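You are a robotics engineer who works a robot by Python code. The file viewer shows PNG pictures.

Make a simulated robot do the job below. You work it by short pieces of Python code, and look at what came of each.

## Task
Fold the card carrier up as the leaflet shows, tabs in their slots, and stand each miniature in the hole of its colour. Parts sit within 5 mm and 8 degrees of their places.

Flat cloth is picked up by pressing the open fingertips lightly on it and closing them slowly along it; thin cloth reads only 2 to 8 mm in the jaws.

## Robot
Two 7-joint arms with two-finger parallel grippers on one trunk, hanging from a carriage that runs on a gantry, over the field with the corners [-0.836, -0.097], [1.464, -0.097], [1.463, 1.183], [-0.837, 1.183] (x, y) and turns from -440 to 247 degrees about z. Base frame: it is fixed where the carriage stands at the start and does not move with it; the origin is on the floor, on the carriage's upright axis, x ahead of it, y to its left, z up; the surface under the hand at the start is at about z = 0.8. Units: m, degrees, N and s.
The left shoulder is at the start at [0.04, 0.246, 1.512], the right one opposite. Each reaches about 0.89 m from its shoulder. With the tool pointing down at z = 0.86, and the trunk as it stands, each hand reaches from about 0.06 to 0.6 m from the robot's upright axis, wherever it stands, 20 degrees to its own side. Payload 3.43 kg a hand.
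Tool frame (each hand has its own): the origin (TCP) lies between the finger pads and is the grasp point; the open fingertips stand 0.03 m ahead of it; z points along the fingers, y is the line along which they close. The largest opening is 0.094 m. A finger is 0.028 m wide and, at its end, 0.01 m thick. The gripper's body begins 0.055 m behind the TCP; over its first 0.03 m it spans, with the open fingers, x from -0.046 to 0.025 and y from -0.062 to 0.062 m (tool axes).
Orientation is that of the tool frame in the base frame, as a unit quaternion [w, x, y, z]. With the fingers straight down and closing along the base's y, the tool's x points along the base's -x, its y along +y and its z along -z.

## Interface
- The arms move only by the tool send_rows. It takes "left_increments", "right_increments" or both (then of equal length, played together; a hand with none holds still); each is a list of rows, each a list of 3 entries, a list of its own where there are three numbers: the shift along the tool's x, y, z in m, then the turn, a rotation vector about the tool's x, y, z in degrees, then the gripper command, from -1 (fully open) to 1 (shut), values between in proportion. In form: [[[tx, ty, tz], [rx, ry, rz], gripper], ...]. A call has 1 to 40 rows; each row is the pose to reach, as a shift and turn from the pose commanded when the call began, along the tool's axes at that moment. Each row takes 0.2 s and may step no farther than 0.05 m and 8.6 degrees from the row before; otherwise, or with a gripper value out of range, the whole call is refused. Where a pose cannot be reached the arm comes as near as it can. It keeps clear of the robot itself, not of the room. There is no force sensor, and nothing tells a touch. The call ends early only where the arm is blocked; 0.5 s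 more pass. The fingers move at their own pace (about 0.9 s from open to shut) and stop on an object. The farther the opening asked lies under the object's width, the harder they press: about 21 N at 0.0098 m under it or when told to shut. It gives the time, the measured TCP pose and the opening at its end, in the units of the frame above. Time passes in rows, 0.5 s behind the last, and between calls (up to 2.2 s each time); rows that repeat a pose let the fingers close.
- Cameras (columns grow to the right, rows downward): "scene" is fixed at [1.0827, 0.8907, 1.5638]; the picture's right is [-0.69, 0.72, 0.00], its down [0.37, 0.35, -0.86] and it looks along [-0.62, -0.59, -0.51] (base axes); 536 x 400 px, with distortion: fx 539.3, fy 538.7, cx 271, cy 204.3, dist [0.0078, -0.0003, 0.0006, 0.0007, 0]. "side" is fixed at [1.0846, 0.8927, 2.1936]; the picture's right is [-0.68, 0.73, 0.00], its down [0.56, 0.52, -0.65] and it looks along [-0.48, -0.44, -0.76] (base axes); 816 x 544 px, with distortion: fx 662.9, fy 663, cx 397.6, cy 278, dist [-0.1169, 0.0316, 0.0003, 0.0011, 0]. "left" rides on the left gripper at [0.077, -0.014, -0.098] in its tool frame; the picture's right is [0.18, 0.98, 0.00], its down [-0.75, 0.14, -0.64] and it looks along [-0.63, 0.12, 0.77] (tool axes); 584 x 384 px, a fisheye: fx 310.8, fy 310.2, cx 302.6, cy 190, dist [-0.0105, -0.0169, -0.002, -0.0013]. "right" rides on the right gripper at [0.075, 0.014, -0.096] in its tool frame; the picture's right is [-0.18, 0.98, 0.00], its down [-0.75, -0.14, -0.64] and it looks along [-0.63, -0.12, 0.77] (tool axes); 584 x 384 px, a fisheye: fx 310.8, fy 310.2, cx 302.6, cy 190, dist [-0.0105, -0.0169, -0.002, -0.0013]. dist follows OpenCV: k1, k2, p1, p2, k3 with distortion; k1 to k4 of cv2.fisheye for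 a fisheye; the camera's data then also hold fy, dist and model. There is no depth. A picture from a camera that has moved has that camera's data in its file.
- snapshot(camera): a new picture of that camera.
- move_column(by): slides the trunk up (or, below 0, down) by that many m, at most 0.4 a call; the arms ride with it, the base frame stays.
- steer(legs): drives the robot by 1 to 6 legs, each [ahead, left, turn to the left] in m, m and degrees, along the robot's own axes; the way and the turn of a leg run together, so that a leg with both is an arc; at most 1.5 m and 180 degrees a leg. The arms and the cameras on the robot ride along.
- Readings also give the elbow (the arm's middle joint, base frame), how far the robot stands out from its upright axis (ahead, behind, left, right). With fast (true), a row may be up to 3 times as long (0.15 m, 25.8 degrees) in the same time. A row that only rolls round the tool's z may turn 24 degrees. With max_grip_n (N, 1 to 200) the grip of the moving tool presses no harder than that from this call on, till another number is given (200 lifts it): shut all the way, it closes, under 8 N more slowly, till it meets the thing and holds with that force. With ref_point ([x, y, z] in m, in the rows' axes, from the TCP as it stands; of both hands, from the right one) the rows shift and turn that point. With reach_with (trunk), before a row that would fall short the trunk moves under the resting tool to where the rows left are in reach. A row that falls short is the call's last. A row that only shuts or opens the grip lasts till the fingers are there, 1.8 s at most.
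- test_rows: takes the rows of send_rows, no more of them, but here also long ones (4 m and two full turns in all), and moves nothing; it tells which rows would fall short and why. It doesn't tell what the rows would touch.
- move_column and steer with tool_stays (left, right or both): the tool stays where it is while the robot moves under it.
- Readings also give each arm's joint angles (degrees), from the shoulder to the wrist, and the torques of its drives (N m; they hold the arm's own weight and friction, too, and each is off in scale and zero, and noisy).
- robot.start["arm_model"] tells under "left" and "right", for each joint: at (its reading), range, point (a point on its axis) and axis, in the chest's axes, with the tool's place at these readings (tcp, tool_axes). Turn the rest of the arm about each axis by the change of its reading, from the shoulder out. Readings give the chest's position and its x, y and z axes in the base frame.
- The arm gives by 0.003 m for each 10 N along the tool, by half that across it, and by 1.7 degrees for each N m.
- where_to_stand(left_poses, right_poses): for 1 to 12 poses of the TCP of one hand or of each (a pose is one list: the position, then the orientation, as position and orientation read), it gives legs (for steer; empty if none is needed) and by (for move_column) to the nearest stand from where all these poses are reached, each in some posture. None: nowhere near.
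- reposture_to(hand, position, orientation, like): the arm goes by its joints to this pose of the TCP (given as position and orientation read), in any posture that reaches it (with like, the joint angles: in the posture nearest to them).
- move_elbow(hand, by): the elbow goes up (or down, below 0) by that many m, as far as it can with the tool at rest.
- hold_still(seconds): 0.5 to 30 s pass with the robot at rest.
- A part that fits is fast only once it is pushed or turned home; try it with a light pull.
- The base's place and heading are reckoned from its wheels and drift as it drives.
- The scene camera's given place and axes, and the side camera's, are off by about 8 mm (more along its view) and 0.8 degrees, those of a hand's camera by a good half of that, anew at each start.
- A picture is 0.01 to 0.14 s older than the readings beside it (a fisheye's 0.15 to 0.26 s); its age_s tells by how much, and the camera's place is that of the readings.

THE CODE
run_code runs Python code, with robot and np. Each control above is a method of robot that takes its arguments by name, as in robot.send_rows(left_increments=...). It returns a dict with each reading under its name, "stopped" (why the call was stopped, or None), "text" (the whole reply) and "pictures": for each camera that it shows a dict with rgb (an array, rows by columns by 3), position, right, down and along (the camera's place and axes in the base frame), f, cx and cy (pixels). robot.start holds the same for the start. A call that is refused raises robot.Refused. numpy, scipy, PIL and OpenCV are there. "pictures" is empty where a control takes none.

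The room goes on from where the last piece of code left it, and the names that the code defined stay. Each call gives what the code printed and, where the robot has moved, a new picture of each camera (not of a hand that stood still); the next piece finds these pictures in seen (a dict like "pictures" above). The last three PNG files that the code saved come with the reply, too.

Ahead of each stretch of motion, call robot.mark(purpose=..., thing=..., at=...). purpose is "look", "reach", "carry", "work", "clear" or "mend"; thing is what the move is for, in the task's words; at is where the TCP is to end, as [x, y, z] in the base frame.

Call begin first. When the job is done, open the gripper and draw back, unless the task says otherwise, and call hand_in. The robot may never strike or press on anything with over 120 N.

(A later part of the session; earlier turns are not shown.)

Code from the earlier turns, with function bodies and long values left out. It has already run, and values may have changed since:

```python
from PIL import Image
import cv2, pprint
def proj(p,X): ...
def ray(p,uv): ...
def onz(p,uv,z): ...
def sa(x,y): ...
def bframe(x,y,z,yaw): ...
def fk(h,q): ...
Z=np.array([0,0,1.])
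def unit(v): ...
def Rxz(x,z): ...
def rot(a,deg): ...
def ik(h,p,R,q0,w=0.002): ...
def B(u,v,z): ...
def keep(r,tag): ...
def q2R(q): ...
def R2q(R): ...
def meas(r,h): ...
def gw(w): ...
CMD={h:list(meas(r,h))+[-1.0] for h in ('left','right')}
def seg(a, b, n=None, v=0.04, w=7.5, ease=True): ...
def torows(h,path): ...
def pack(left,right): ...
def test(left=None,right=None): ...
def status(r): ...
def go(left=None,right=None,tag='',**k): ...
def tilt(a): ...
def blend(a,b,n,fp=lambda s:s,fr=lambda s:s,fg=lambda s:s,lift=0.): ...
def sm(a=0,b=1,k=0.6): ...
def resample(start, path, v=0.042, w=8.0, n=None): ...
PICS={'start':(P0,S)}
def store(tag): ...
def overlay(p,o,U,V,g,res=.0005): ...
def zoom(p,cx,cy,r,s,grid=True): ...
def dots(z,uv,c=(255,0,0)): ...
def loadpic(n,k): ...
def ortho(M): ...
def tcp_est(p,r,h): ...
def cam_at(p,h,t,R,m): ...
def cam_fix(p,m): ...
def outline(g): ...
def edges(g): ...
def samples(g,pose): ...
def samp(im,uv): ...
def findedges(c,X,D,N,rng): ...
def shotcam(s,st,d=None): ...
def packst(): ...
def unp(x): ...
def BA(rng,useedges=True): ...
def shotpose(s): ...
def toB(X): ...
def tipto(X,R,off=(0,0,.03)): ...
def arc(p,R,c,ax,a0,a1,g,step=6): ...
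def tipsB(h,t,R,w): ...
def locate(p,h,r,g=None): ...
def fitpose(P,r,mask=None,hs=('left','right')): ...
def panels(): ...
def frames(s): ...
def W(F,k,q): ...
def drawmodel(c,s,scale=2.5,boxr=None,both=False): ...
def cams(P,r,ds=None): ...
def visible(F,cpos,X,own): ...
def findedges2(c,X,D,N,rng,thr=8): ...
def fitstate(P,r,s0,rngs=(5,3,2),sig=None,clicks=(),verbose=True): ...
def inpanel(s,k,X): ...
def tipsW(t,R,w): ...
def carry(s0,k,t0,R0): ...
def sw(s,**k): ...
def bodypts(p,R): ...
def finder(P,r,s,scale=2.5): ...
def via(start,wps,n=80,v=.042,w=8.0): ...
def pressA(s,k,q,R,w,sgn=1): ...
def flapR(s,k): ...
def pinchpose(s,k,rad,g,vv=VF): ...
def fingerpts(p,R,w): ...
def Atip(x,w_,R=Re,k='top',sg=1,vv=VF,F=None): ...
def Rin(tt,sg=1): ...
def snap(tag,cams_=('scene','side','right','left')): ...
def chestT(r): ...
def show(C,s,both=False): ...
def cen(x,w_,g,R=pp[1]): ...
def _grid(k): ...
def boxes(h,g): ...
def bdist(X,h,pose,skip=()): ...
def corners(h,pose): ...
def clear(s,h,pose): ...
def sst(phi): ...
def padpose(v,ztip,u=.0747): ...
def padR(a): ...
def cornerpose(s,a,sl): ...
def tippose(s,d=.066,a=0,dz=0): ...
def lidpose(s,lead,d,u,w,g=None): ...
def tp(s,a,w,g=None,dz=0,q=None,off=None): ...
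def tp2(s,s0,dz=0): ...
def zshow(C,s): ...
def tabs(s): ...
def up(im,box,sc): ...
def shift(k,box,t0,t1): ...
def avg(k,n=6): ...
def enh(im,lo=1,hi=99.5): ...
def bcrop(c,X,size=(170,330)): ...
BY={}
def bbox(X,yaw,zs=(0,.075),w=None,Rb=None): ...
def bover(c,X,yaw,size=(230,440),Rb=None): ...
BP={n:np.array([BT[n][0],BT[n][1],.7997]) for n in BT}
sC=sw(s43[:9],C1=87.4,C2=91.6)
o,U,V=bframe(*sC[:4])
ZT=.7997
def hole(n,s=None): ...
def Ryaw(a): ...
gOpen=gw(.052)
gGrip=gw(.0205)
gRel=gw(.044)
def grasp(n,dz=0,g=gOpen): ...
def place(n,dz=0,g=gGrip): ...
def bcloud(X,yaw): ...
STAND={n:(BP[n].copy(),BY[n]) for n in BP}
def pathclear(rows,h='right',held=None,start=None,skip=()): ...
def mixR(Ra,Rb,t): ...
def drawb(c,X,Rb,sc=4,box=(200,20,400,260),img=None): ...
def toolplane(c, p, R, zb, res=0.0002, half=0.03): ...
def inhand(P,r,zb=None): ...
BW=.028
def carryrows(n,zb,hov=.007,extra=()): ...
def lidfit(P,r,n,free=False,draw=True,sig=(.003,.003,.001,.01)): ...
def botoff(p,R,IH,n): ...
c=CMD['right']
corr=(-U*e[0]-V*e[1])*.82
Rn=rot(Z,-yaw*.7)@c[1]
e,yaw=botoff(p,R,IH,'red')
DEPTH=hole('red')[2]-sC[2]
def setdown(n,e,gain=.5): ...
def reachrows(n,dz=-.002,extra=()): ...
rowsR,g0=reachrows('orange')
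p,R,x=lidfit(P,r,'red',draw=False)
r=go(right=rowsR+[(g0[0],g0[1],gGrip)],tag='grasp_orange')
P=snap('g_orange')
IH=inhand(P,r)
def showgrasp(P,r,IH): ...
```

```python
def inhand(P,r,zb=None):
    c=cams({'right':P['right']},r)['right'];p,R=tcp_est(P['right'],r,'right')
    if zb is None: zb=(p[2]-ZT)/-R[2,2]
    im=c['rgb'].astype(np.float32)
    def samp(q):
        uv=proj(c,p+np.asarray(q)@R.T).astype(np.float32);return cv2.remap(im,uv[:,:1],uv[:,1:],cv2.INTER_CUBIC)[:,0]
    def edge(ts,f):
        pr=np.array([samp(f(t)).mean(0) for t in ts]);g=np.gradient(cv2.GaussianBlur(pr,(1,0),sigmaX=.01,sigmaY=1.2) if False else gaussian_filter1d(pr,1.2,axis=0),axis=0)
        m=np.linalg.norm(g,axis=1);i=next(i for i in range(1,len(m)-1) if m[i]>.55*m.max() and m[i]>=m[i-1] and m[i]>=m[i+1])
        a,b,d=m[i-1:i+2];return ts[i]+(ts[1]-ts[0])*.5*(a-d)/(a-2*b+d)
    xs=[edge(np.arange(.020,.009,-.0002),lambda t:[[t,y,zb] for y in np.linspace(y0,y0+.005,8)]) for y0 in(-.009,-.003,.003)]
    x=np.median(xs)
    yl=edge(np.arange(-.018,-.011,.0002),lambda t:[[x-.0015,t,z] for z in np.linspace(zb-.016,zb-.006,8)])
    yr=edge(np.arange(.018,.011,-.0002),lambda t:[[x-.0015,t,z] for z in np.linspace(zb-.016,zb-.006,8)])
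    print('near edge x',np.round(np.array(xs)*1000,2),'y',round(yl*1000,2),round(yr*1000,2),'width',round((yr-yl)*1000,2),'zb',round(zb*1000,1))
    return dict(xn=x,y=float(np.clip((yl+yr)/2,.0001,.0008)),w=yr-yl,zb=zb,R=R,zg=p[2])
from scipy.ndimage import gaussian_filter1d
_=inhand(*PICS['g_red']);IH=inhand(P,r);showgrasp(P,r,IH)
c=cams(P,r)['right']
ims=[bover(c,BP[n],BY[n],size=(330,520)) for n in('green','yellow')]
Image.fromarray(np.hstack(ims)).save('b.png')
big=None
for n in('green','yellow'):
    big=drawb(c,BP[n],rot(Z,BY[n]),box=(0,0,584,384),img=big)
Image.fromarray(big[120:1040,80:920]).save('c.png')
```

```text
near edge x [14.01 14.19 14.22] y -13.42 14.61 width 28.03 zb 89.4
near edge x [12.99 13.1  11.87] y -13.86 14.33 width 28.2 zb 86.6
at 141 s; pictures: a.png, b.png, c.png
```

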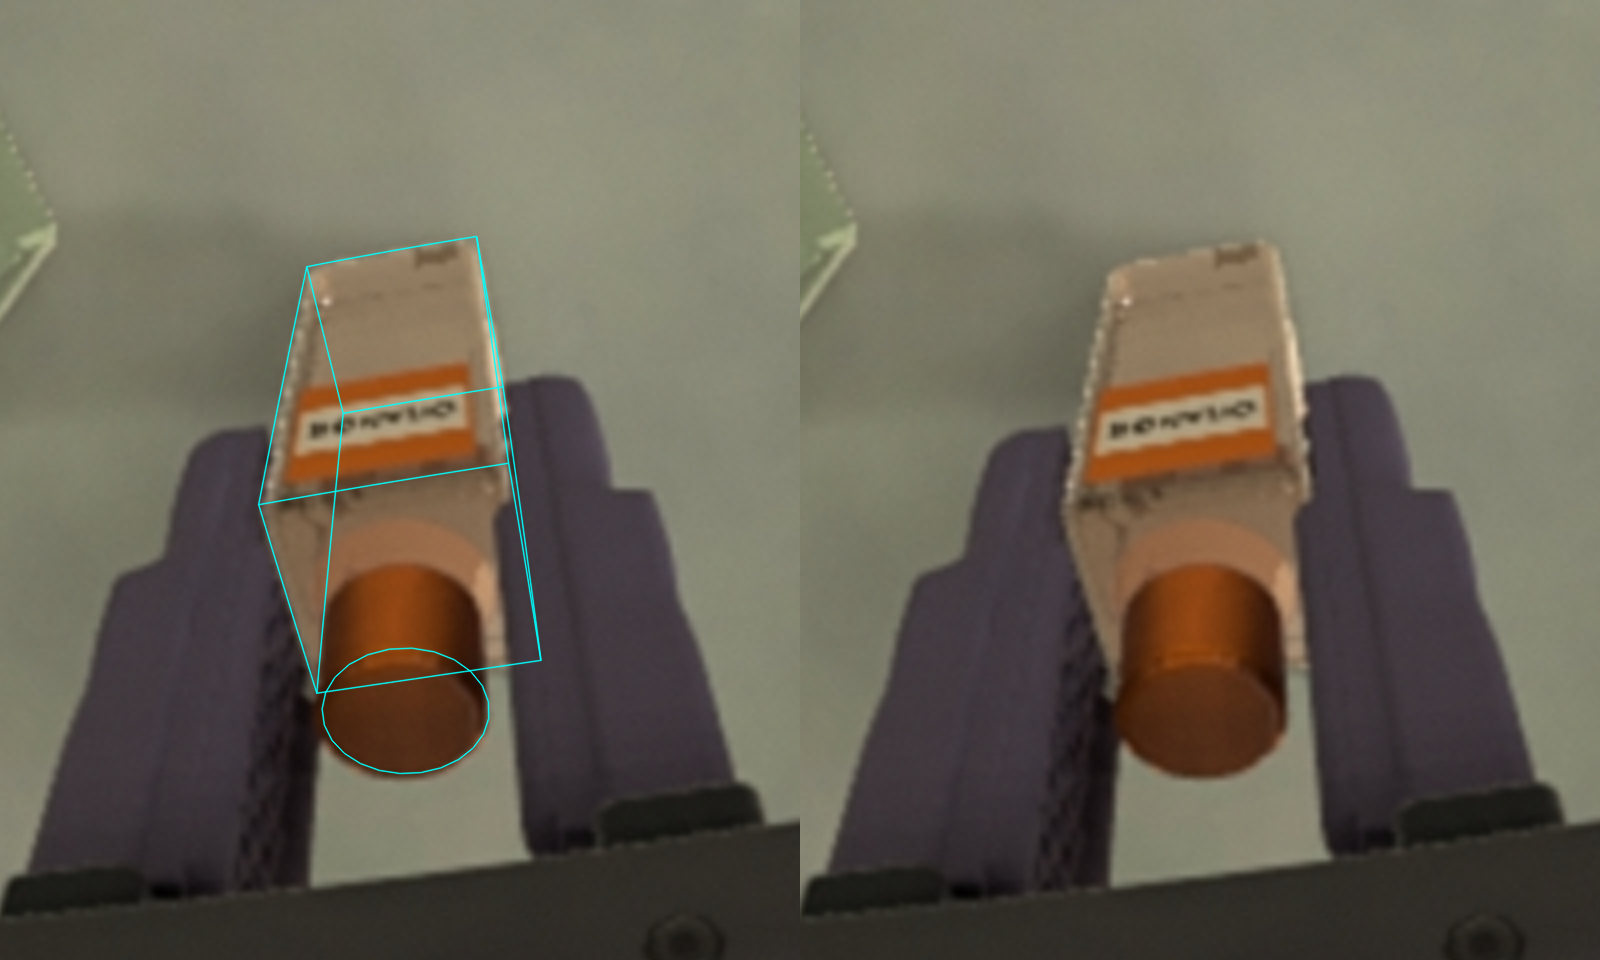

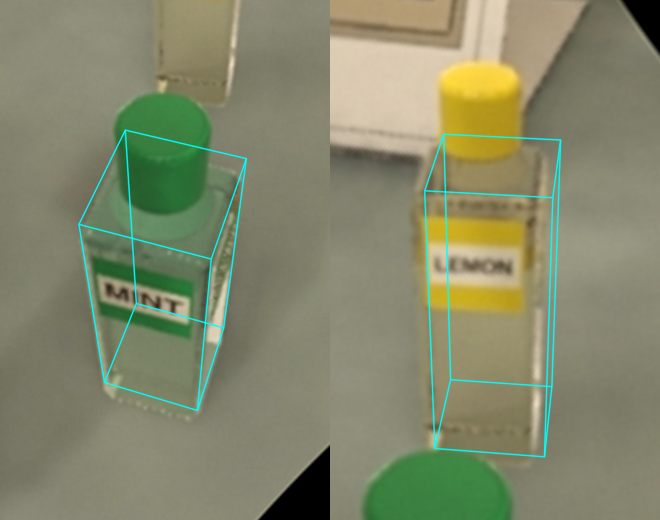

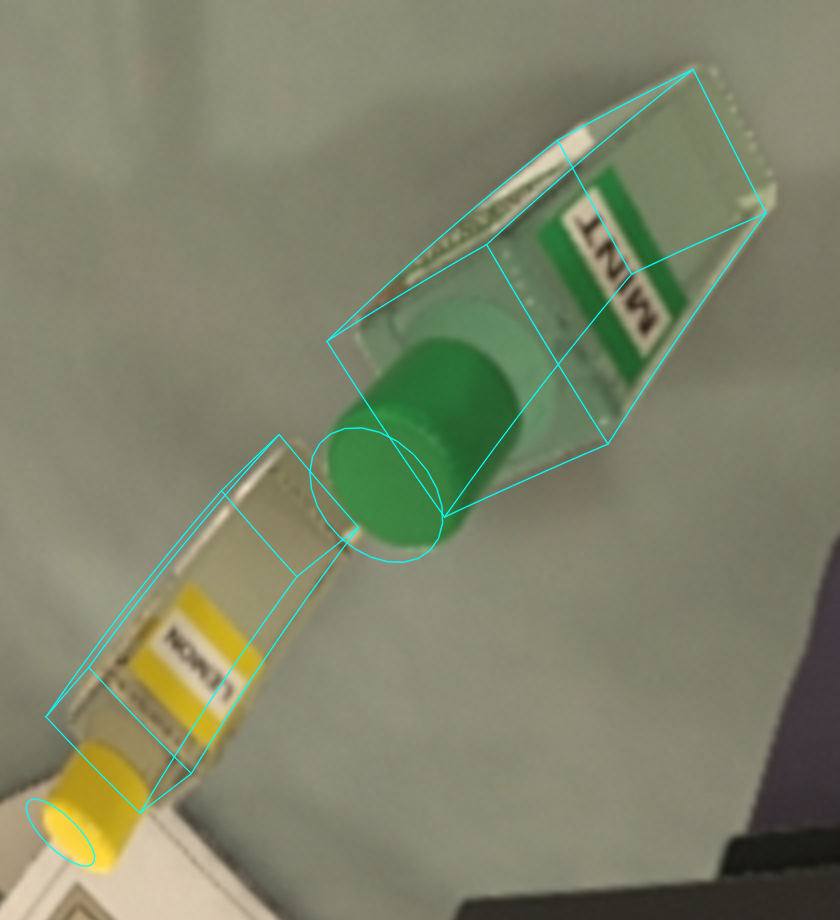

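```python
c=cams(P,r)['right']
Xg=onz(c,[115.75,149.0],.8972)[0];print('green',Xg,BP['green']);BP['green'][:2]=.75*Xg[:2]+.25*BP['green'][:2]
ry=ray(c,[37.5,240.75])[0];Xy=c['position']+ry*((np.r_[BP['yellow'][:2],.8972]-c['position'])@ry);print('yellow',Xy,BP['yellow']);BP['yellow'][:2]=.6*Xy[:2]+.4*BP['yellow'][:2]
for n in('green','yellow'): STAND[n]=(BP[n].copy(),BY[n])
OFF=U*-.0003+V*.0002
def carryrows(n,IH,hov=.002,extra=(),lift=.03):
    c=CMD['right'];h=hole(n);Rn=Ryaw(180+sC[3]);ph=h+Z*hov-Rn@np.array([IH['xn']-BW/2,IH['y'],IH['zb']])-OFF;d=unit((ph-c[0])*[1,1,0])
    wps=[(c[0]+Z*lift+d*.005,c[1],gGrip)]+(list(extra) or [(np.r_[(c[0]+d*.11)[:2],ph[2]+.02],mixR(c[1],Rn,.3),gGrip)])+[(ph-d*.055+Z*.024,Rn,gGrip),(ph+Z*.006,Rn,gGrip)]
    return via(c,wps,v=.046)+[(ph,Rn,gGrip)]
def hover(n,rows):
    global r,P,e,yaw
    robot.mark(purpose='carry',thing=n+' miniature',at=(rows[-1][0]-Z*(DEPTH+.002)).tolist())
    r=go(right=rows,tag='hover_'+n);P=snap('h_'+n)
    p,R,x=lidfit(P,r,n);e,yaw=botoff(p,R,IH,n);print('in-hand shift px',shift('right',(275,108,325,212),'g_'+n,'h_'+n))
del STAND['orange']
rowsR=carryrows('orange',IH);pathclear(rowsR,held='orange')
t=test(right=rowsR)
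if 'every row' in t['text']: hover('orange',rowsR)
```

```text
green [0.0135 0.0645 0.8972] [0.0154 0.0618 0.7997]
yellow [ 0.063  -0.0533  0.8973] [ 0.0601 -0.0546  0.7997]
17 rows; clearances mm {'green': (29, 0), 'red': (23, 15), 'carrier': (3, 16), 'table': (60, 0)}
every row is in reach
left p [0.8715 0.2228 0.9605] err mm [ 0.9  1.1 -1.5] rot [-0.2  0.1 -0.1] w 0.0937 q [-18.2, -10.1, 17.9, 121.9, -41.3, -86.7, -70.6] tq [4.59, -0.64, -0.58, 9.14, 0.02, 0.24, -0.06]
right p [0.6664 0.1181 0.9362] err mm [ 0.1  1.  -0.1] rot [-0.3  0.2 -0.3] w 0.0278 q [70.1, -0.3, -106.4, 74.5, -69.2, -15.2, 75.7] tq [20.54, -1.43, 7.83, 1.91, -0.1, -0.12, -0.02]
t 144.6 stopped None chest [0.5399, 0.5095, 1.4312]
["right joints allow a turn about the tool's z of: [110.0, -270.0]"]
n 99 med px 0.21 sd mm [0.13 0.12 0.46] sizes [21.8  27.06 30.28] act-cmd (U,V,Z) [-0.28  0.43  3.1 ]
bottom centre - hole (U,V,Z) mm [-0.19  0.49  5.1 ] yaw -0.45 lean (U,V) deg [ 0.36 -0.01]
in-hand shift px [0.13 0.05]
at 145 s; pictures: scene, right, side, a.png
```

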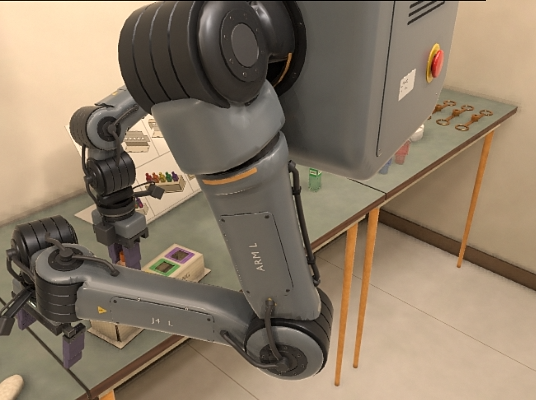

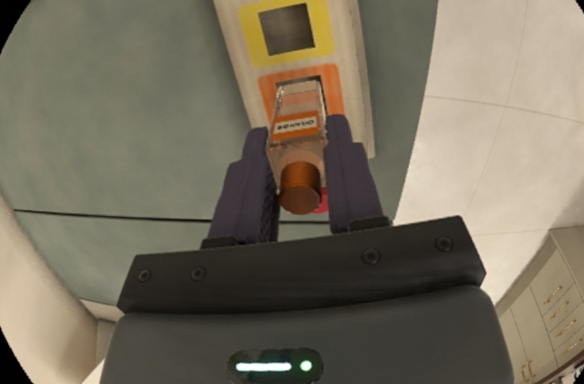

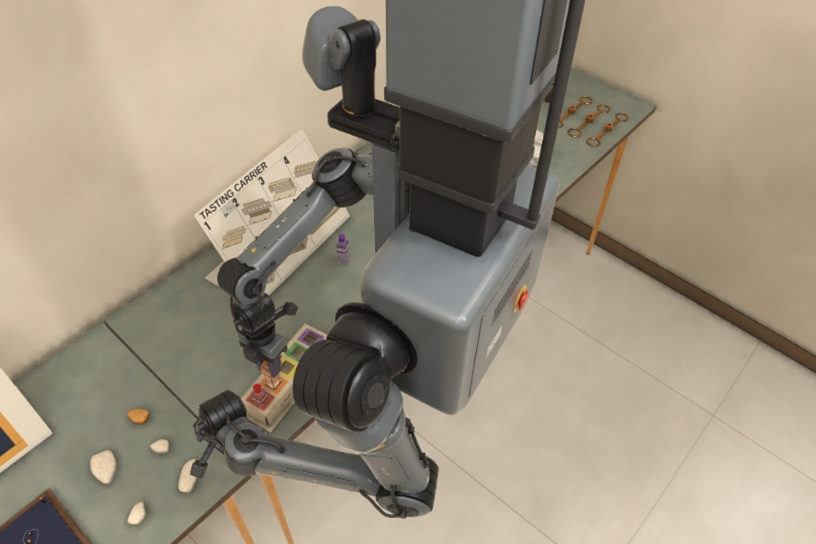

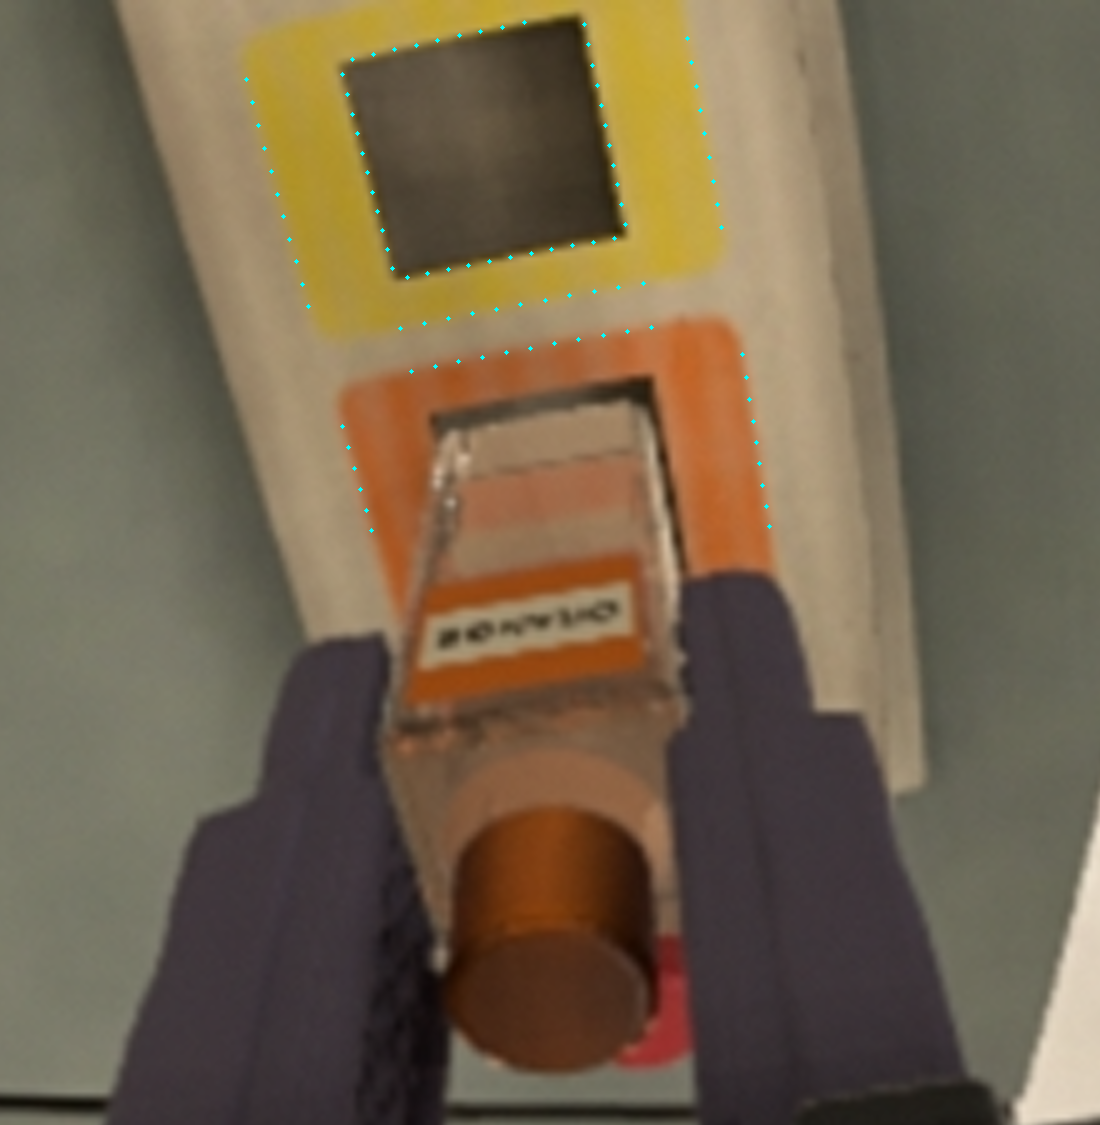

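```python
def setdown(n,gain=.5):
    global r,P
    c=CMD['right'];corr=(-U*e[0]-V*e[1])*gain;Rn=rot(Z,-yaw*.6)@c[1];dz=c[0][2]-(IH['zg']+.0023-.0008)
    rows=[(c[0]+corr-Z*z,Rn,gGrip) for z in(.002,.008,.024,dz-.007,dz)]
    robot.mark(purpose='carry',thing=n+' miniature',at=rows[-1][0].tolist())
    r=go(right=rows,tag='set_'+n);P=snap('s_'+n)
    sh=shift('right',(278,112,322,215),'g_'+n,'s_'+n);ez=r['right_position'][2]-rows[-1][0][2]
    print('dz',round(dz,4),'in-hand shift',sh,'z err',round(ez,4))
    Image.fromarray(np.hstack([up(PICS['g_'+n][0]['right']['rgb'],(190,0,410,240),4),up(P['right']['rgb'],(190,0,410,240),4)])).save('a.png')
    if r['stopped'] is None and sh is not None and np.abs(sh).max()<3.5 and ez<.005:
        robot.mark(purpose='clear',thing=n+' miniature',at=rows[-1][0].tolist())
        r=go(right=[(rows[-1][0],Rn,gRel)],tag='open_'+n);h=hole(n);STAND[n]=(np.array([h[0],h[1],sC[2]]),sC[3]);P=snap('o_'+n);return True
    return False
ok=setdown('orange');print(ok)
if ok:
    rowsR,g0=reachrows('yellow',extra=[(np.array([.26,.025,.94]),Ryaw(180+15),gOpen)]);pathclear(rowsR);t=test(right=rowsR)
    print([np.round(a[0],3).tolist() for a in rowsR])
```

```text
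left p [0.8715 0.2225 0.9607] err mm [ 0.9  0.8 -1.3] rot [-0.4  0.  -0.1] w 0.0937 q [-18.2, -10.0, 17.9, 121.9, -41.3, -86.7, -70.6] tq [3.99, -0.11, -0.95, 8.66, 0.08, 0.32, -0.02]
right p [0.6666 0.1176 0.8881] err mm [0.2 0.2 0.3] rot [-0.2  0.1 -0.1] w 0.0278 q [65.7, -2.4, -109.3, 66.7, -64.0, -15.6, 70.0] tq [18.13, -2.36, 6.96, 1.07, 0.1, -0.23, 0.0]
t 146.0 stopped None chest [0.5399, 0.5093, 1.4314]
["right joints allow a turn about the tool's z of: [230.0, -270.0]"]
dz 0.0485 in-hand shift [0.1  0.19] z err 0.0003
left p [0.8717 0.2227 0.9606] err mm [ 1.1  1.  -1.4] rot [-0.2  0.1 -0.1] w 0.0937 q [-18.2, -10.1, 17.9, 121.9, -41.4, -86.7, -70.6] tq [4.34, -0.74, -0.83, 8.98, 0.06, 0.26, -0.02]
right p [0.6668 0.1189 0.8872] err mm [ 0.4  1.5 -0.6] rot [-0.2  0.1 -0.1] w 0.0439 q [65.6, -2.5, -109.4, 66.6, -63.9, -15.6, 69.9] tq [19.48, -2.47, 6.24, 2.05, -0.19, -0.08, 0.02]
t 146.8 stopped None chest [0.54, 0.5094, 1.4312]
["right joints allow a turn about the tool's z of: [230.0, -270.0]"]
True
16 rows; clearances mm {'purple': (42, 11), 'yellow': (12, 15), 'green': (65, 15), 'red': (30, 0), 'orange': (9, 0), 'carrier': (13, 0), 'table': (53, 15)}
every row is in reach
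[[0.648, 0.114, 0.899], [0.607, 0.105, 0.914], [0.565, 0.097, 0.924], [0.522, 0.088, 0.929], [0.479, 0.079, 0.932], [0.437, 0.07, 0.935], [0.394, 0.059, 0.937], [0.351, 0.049, 0.939], [0.308, 0.038, 0.94], [0.266, 0.027, 0.94], [0.224, 0.012, 0.939], [0.185, -0.007, 0.936], [0.145, -0.026, 0.932], [0.104, -0.041, 0.925], [0.068, -0.052, 0.905], [0.062, -0.054, 0.884]]
at 147 s; pictures: scene, right, side, a.png
```

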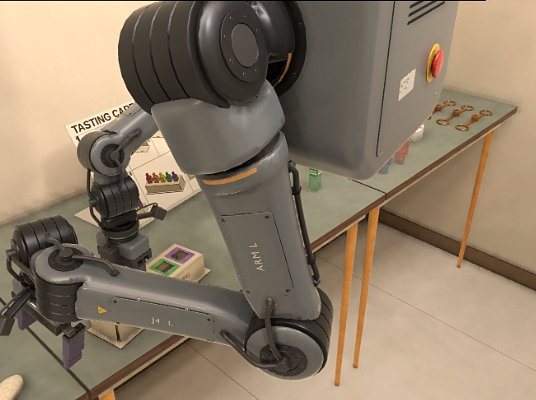

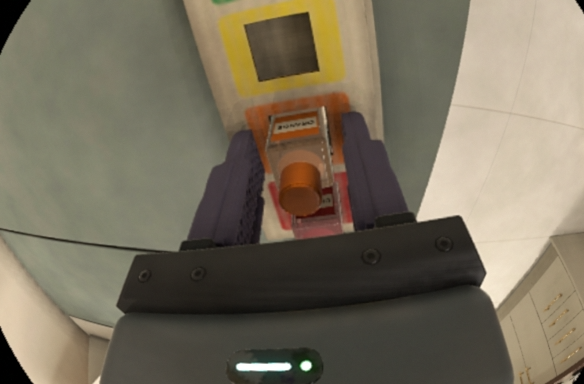

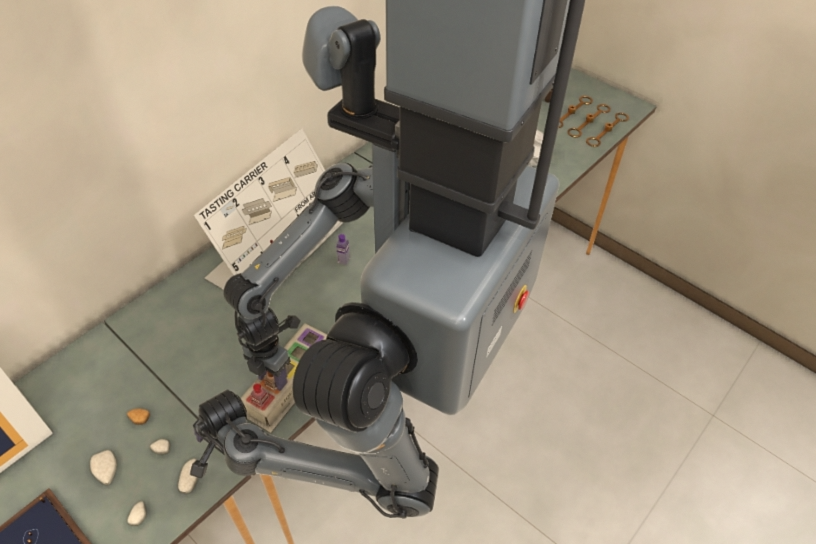

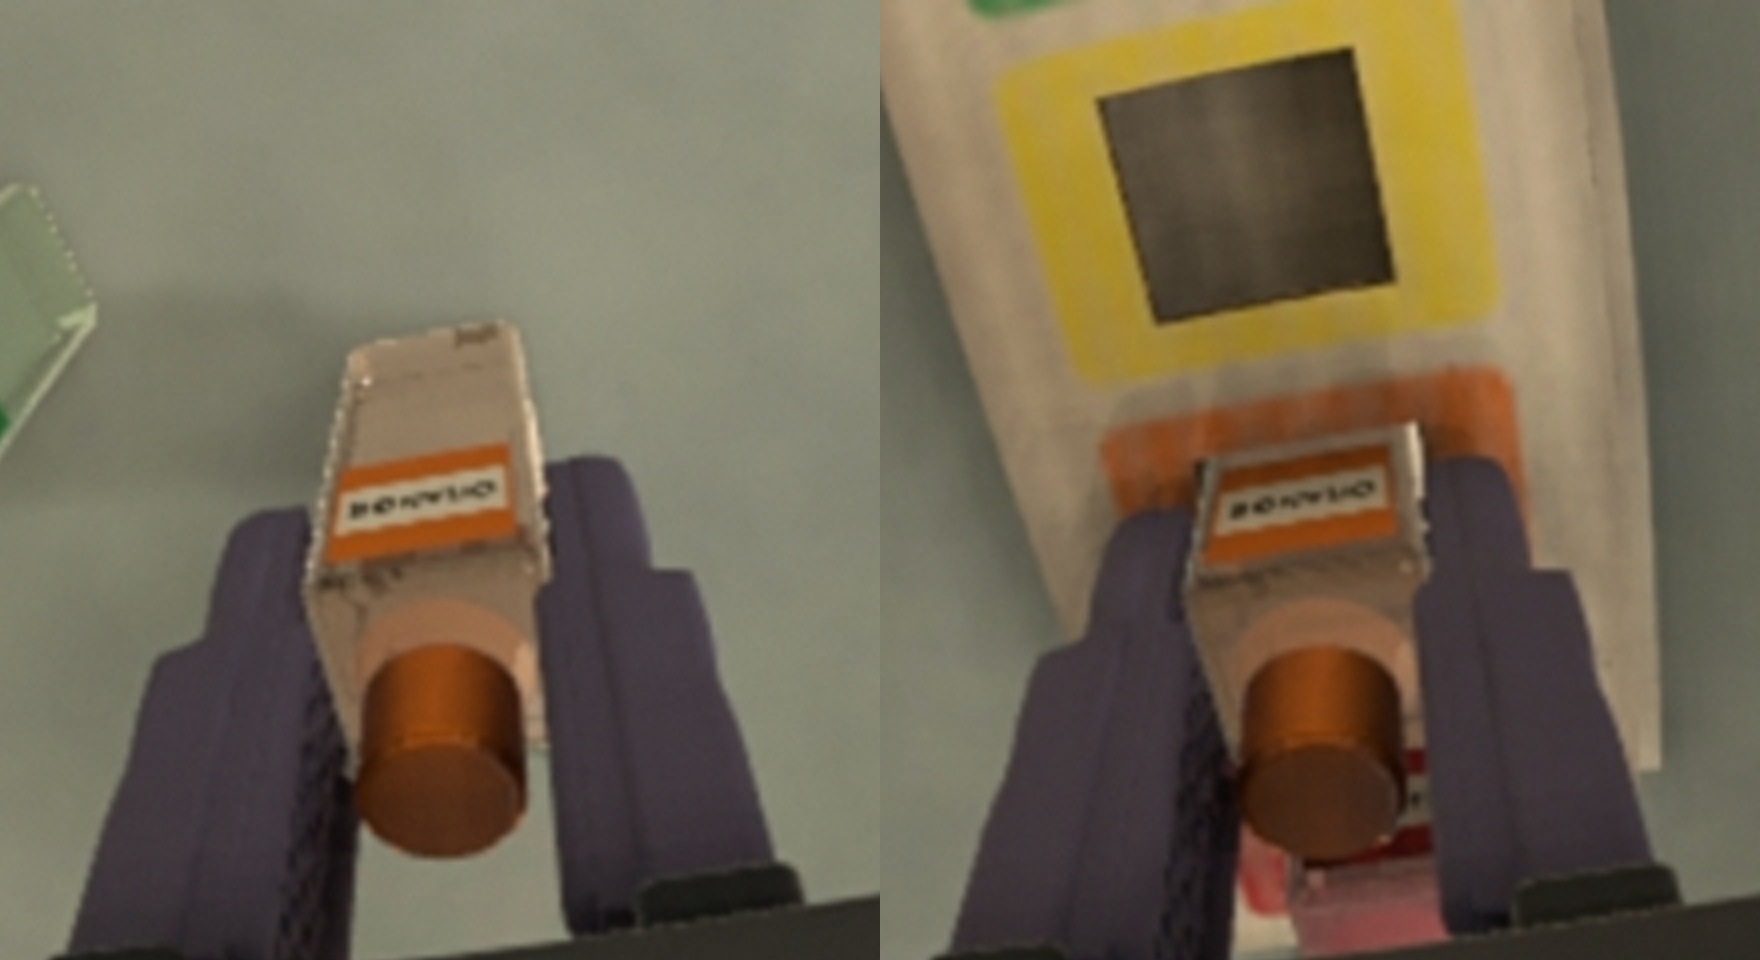

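```python
def pick(n,rows,g):
    global r,P,IH
    robot.mark(purpose='reach',thing=n+' miniature',at=g[0].tolist())
    r=go(right=rows+[(g[0],g[1],gGrip)],tag='grasp_'+n);P=snap('g_'+n);IH=inhand(P,r);showgrasp(P,r,IH)
p,R,x=lidfit(P,r,'orange',draw=False)
pick('yellow',rowsR,g0)
```

```text
n 67 med px 0.2 sd mm [0.11 0.19 0.36] sizes [21.81 27.08 30.3 ] act-cmd (U,V,Z) [-0.53  0.52 -0.34]
left p [0.8716 0.2227 0.9606] err mm [ 1.   1.  -1.4] rot [-0.4  0.  -0.1] w 0.0937 q [-18.4, -9.4, 17.5, 121.5, -41.2, -86.1, -70.1] tq [4.08, 0.07, -0.76, 8.89, 0.07, 0.26, -0.02]
right p [ 0.0633 -0.0519  0.8864] err mm [1.4 1.9 2.5] rot [-0.1  0.2  0.3] w 0.0279 q [68.6, 53.6, -119.3, 51.2, -43.9, 15.9, 1.9] tq [17.87, 6.77, 3.63, -2.17, -0.2, 0.0, -0.11]
t 152.1 stopped None chest [0.5398, 0.5103, 1.4343]
["right joints allow a turn about the tool's z of: [360.0, -190.0]"]
near edge x [14.95 14.88 14.59] y -14.63 12.55 width 27.18 zb 86.5
at 152 s; pictures: scene, right, side, a.png
```

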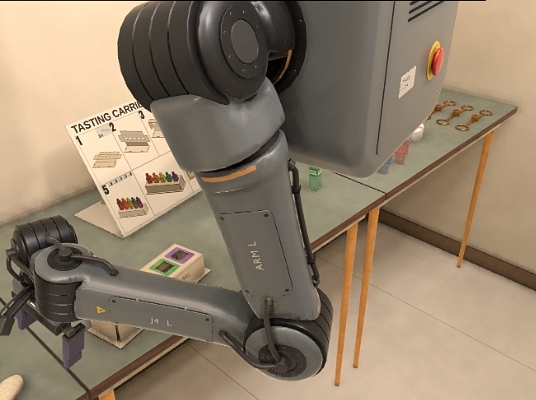

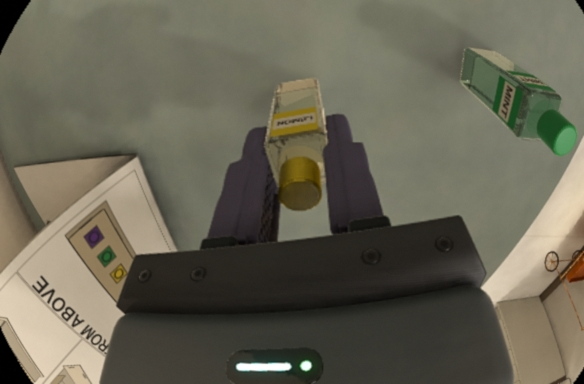

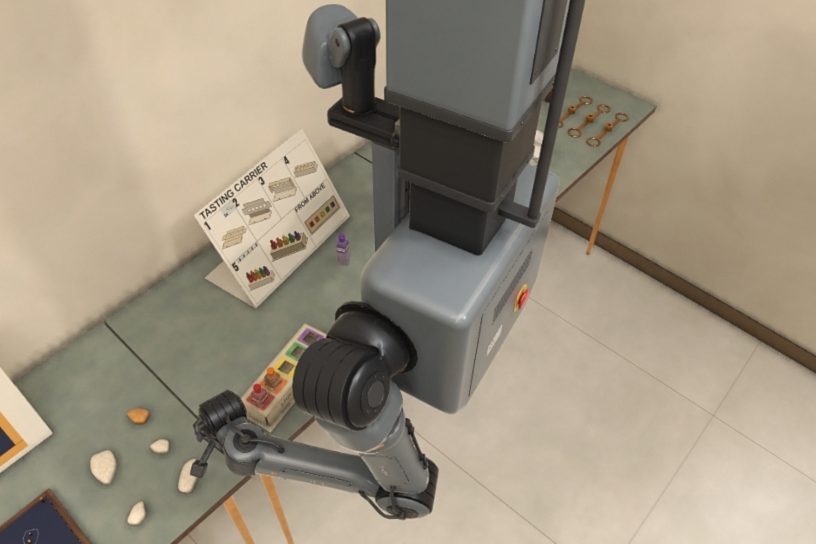

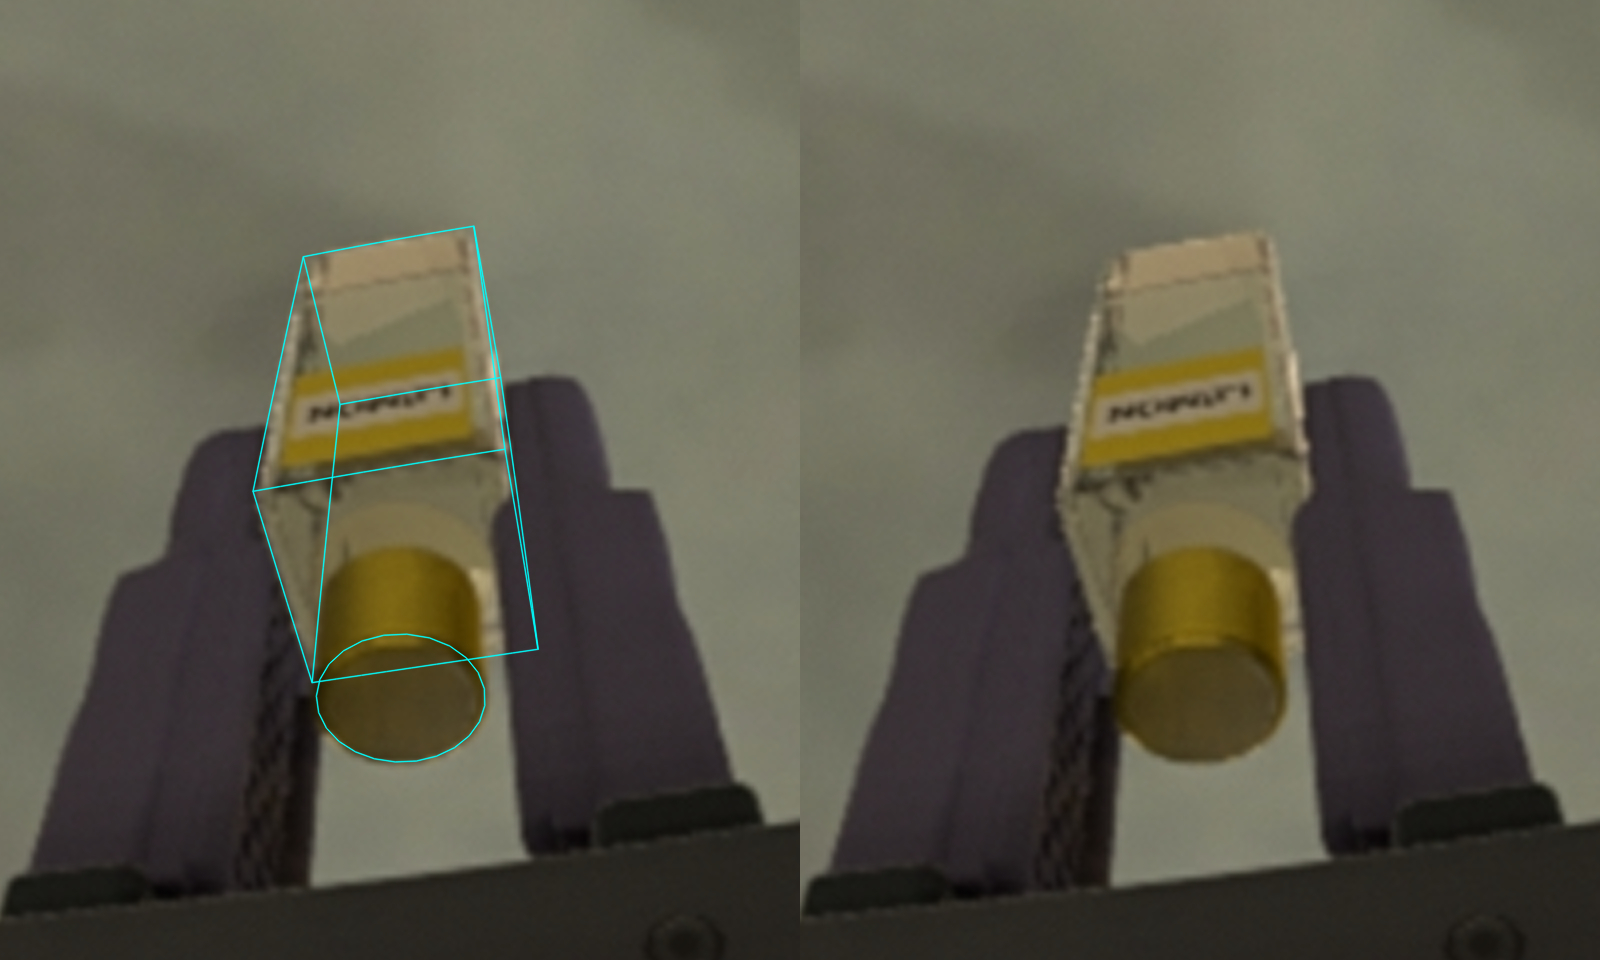

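```python
IH['y']=.0003
c=cams(P,r)['right'];Image.fromarray(drawb(c,BP['green'],rot(Z,BY['green']),sc=5,box=(440,30,584,170))).save('b.png')
del STAND['yellow']
rowsR=carryrows('yellow',IH,extra=[(np.array([.15,-.012,.950]),Ryaw(180+16),gGrip),(np.array([.27,.035,.960]),Ryaw(180+14),gGrip)]);pathclear(rowsR,held='yellow')
t=test(right=rowsR)
if 'every row' in t['text']: hover('yellow',rowsR)
```

```text
16 rows; clearances mm {'purple': (65, 5), 'green': (74, 0), 'red': (70, 14), 'orange': (21, 14), 'carrier': (3, 15), 'table': (60, 0)}
every row is in reach
left p [0.8717 0.2228 0.9606] err mm [ 1.1  1.1 -1.4] rot [-0.2  0.1 -0.1] w 0.0937 q [-18.3, -9.8, 17.6, 121.8, -40.6, -86.5, -70.9] tq [4.4, -0.78, -0.64, 8.88, 0.05, 0.29, -0.05]
right p [0.6203 0.1104 0.938 ] err mm [0.9 2.8 1.9] rot [-0.1  0.1  0.2] w 0.0279 q [71.7, 7.5, -108.0, 82.6, -67.5, -15.5, 75.2] tq [20.3, -0.54, 7.77, 2.23, -0.06, -0.09, -0.01]
t 155.8 stopped None chest [0.5392, 0.5113, 1.4313]
["right joints allow a turn about the tool's z of: [100.0, -270.0]"]
n 92 med px 0.28 sd mm [0.15 0.11 0.51] sizes [21.82 27.08 30.31] act-cmd (U,V,Z) [1.53 0.51 1.31]
bottom centre - hole (U,V,Z) mm [1.77 0.39 3.31] yaw -0.17 lean (U,V) deg [-0.1   0.09]
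in-hand shift px [ 0.22 -0.  ]
at 156 s; pictures: scene, right, side, b.png, a.png
```

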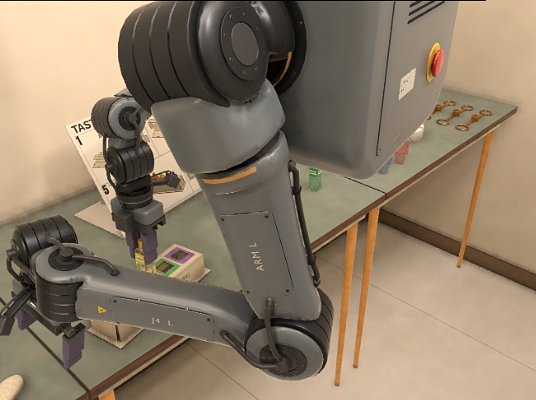

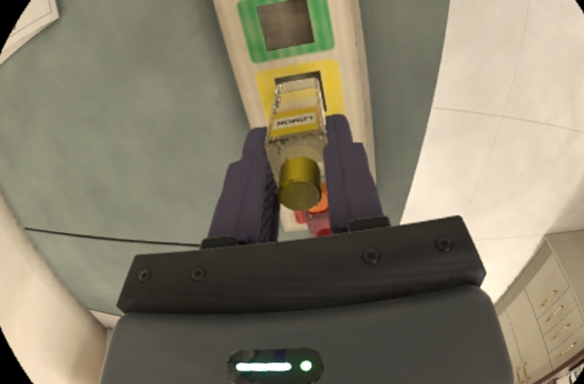

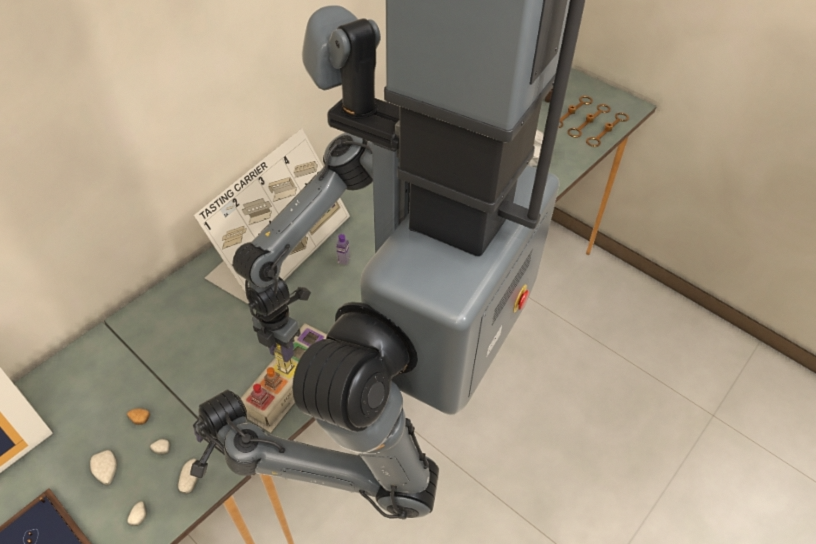

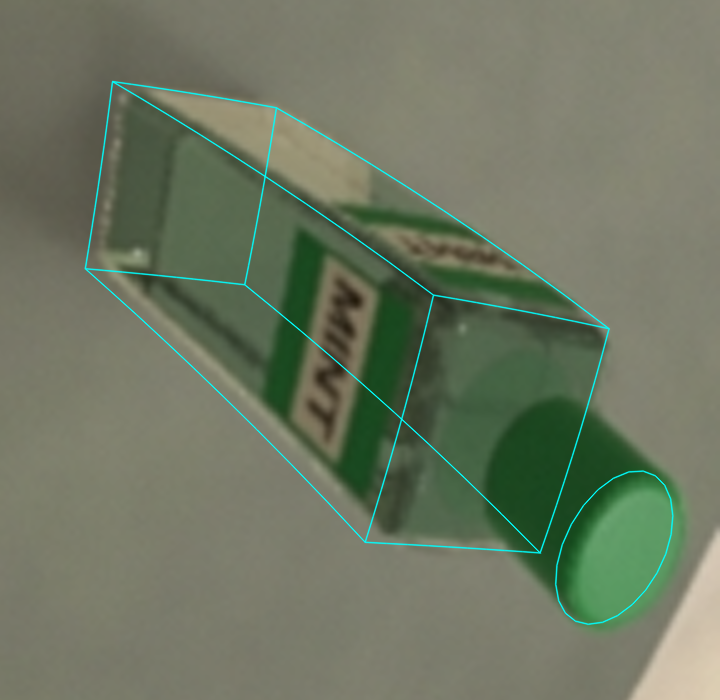

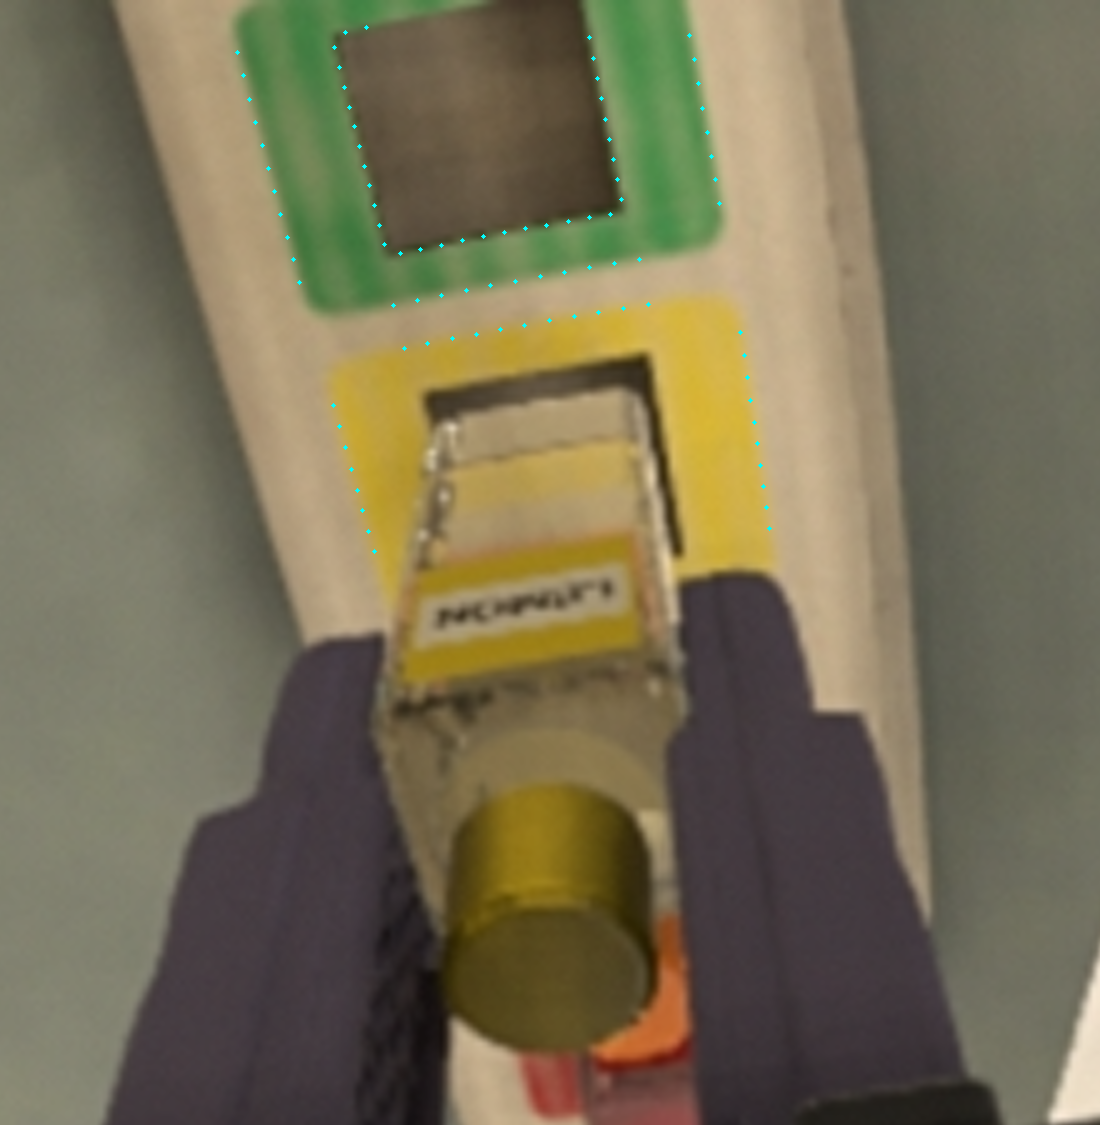

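```python
def nudge(n,gain,down):
    global r,P,e,yaw
    c=CMD['right'];corr=(-U*e[0]-V*e[1])*gain;Rn=rot(Z,-yaw*.5)@c[1]
    rows=[(c[0]+corr-Z*down*.5,Rn,gGrip),(c[0]+corr-Z*down,Rn,gGrip)]
    robot.mark(purpose='carry',thing=n+' miniature',at=[float(rows[-1][0][0]),float(rows[-1][0][1]),float(IH['zg']+.0015)])
    r=go(right=rows,tag='nudge_'+n);P=snap('n_'+n);p,R,x=lidfit(P,r,n);e,yaw=botoff(p,R,IH,n)
nudge('yellow',.5,.0018)
ok=False
if np.abs(e[:2]).max()<.00085:
    ok=setdown('yellow');print(ok)
```

```text
left p [0.8717 0.2227 0.9606] err mm [ 1.1  1.  -1.4] rot [-0.2  0.1 -0.1] w 0.0937 q [-18.3, -9.8, 17.6, 121.8, -40.6, -86.5, -70.9] tq [3.95, -0.22, -0.94, 9.01, 0.06, 0.27, -0.01]
right p [0.6198 0.1085 0.9354] err mm [1.4 0.9 1.1] rot [-0.1  0.1  0.1] w 0.0279 q [71.5, 7.5, -108.1, 82.3, -67.3, -15.6, 74.9] tq [20.8, 0.54, 7.92, 2.38, -0.14, -0.08, -0.04]
t 156.5 stopped None chest [0.5392, 0.5113, 1.4313]
["right joints allow a turn about the tool's z of: [110.0, -270.0]"]
n 95 med px 0.27 sd mm [0.15 0.11 0.48] sizes [21.82 27.08 30.31] act-cmd (U,V,Z) [0.73 0.97 1.44]
bottom centre - hole (U,V,Z) mm [0.1  0.7  1.64] yaw -0.16 lean (U,V) deg [-0.11  0.06]
left p [0.8723 0.222  0.9604] err mm [ 1.7  0.3 -1.6] rot [-0.4  0.  -0.1] w 0.0937 q [-18.3, -9.8, 17.6, 121.8, -40.6, -86.5, -70.9] tq [3.92, 0.23, -0.87, 8.69, 0.08, 0.31, -0.03]
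right p [0.6188 0.1074 0.8882] err mm [ 0.5 -0.6  0.5] rot [-0.   0.2  0. ] w 0.0279 q [67.6, 5.2, -111.5, 74.9, -61.8, -15.6, 70.3] tq [19.42, -0.89, 6.4, 2.09, -0.23, -0.08, -0.01]
t 157.9 stopped None chest [0.5392, 0.5111, 1.4314]
["right joints allow a turn about the tool's z of: [270.0, -260.0]"]
dz 0.0467 in-hand shift [0.24 0.53] z err 0.0005
left p [0.8724 0.2224 0.9603] err mm [ 1.8  0.7 -1.7] rot [-0.2  0.1 -0.1] w 0.0937 q [-18.3, -9.8, 17.6, 121.9, -40.6, -86.5, -70.9] tq [4.41, -0.74, -0.86, 9.04, 0.05, 0.27, -0.02]
right p [0.618  0.1073 0.8877] err mm [-0.3 -0.7  0. ] rot [-0.   0.2  0. ] w 0.0438 q [67.5, 5.2, -111.5, 74.7, -61.7, -15.7, 70.2] tq [19.46, -1.05, 7.23, 2.24, -0.12, -0.01, -0.01]
t 158.7 stopped None chest [0.5392, 0.5113, 1.4312]
["right joints allow a turn about the tool's z of: [270.0, -260.0]"]
True
at 159 s; pictures: scene, right, side, a.png
```

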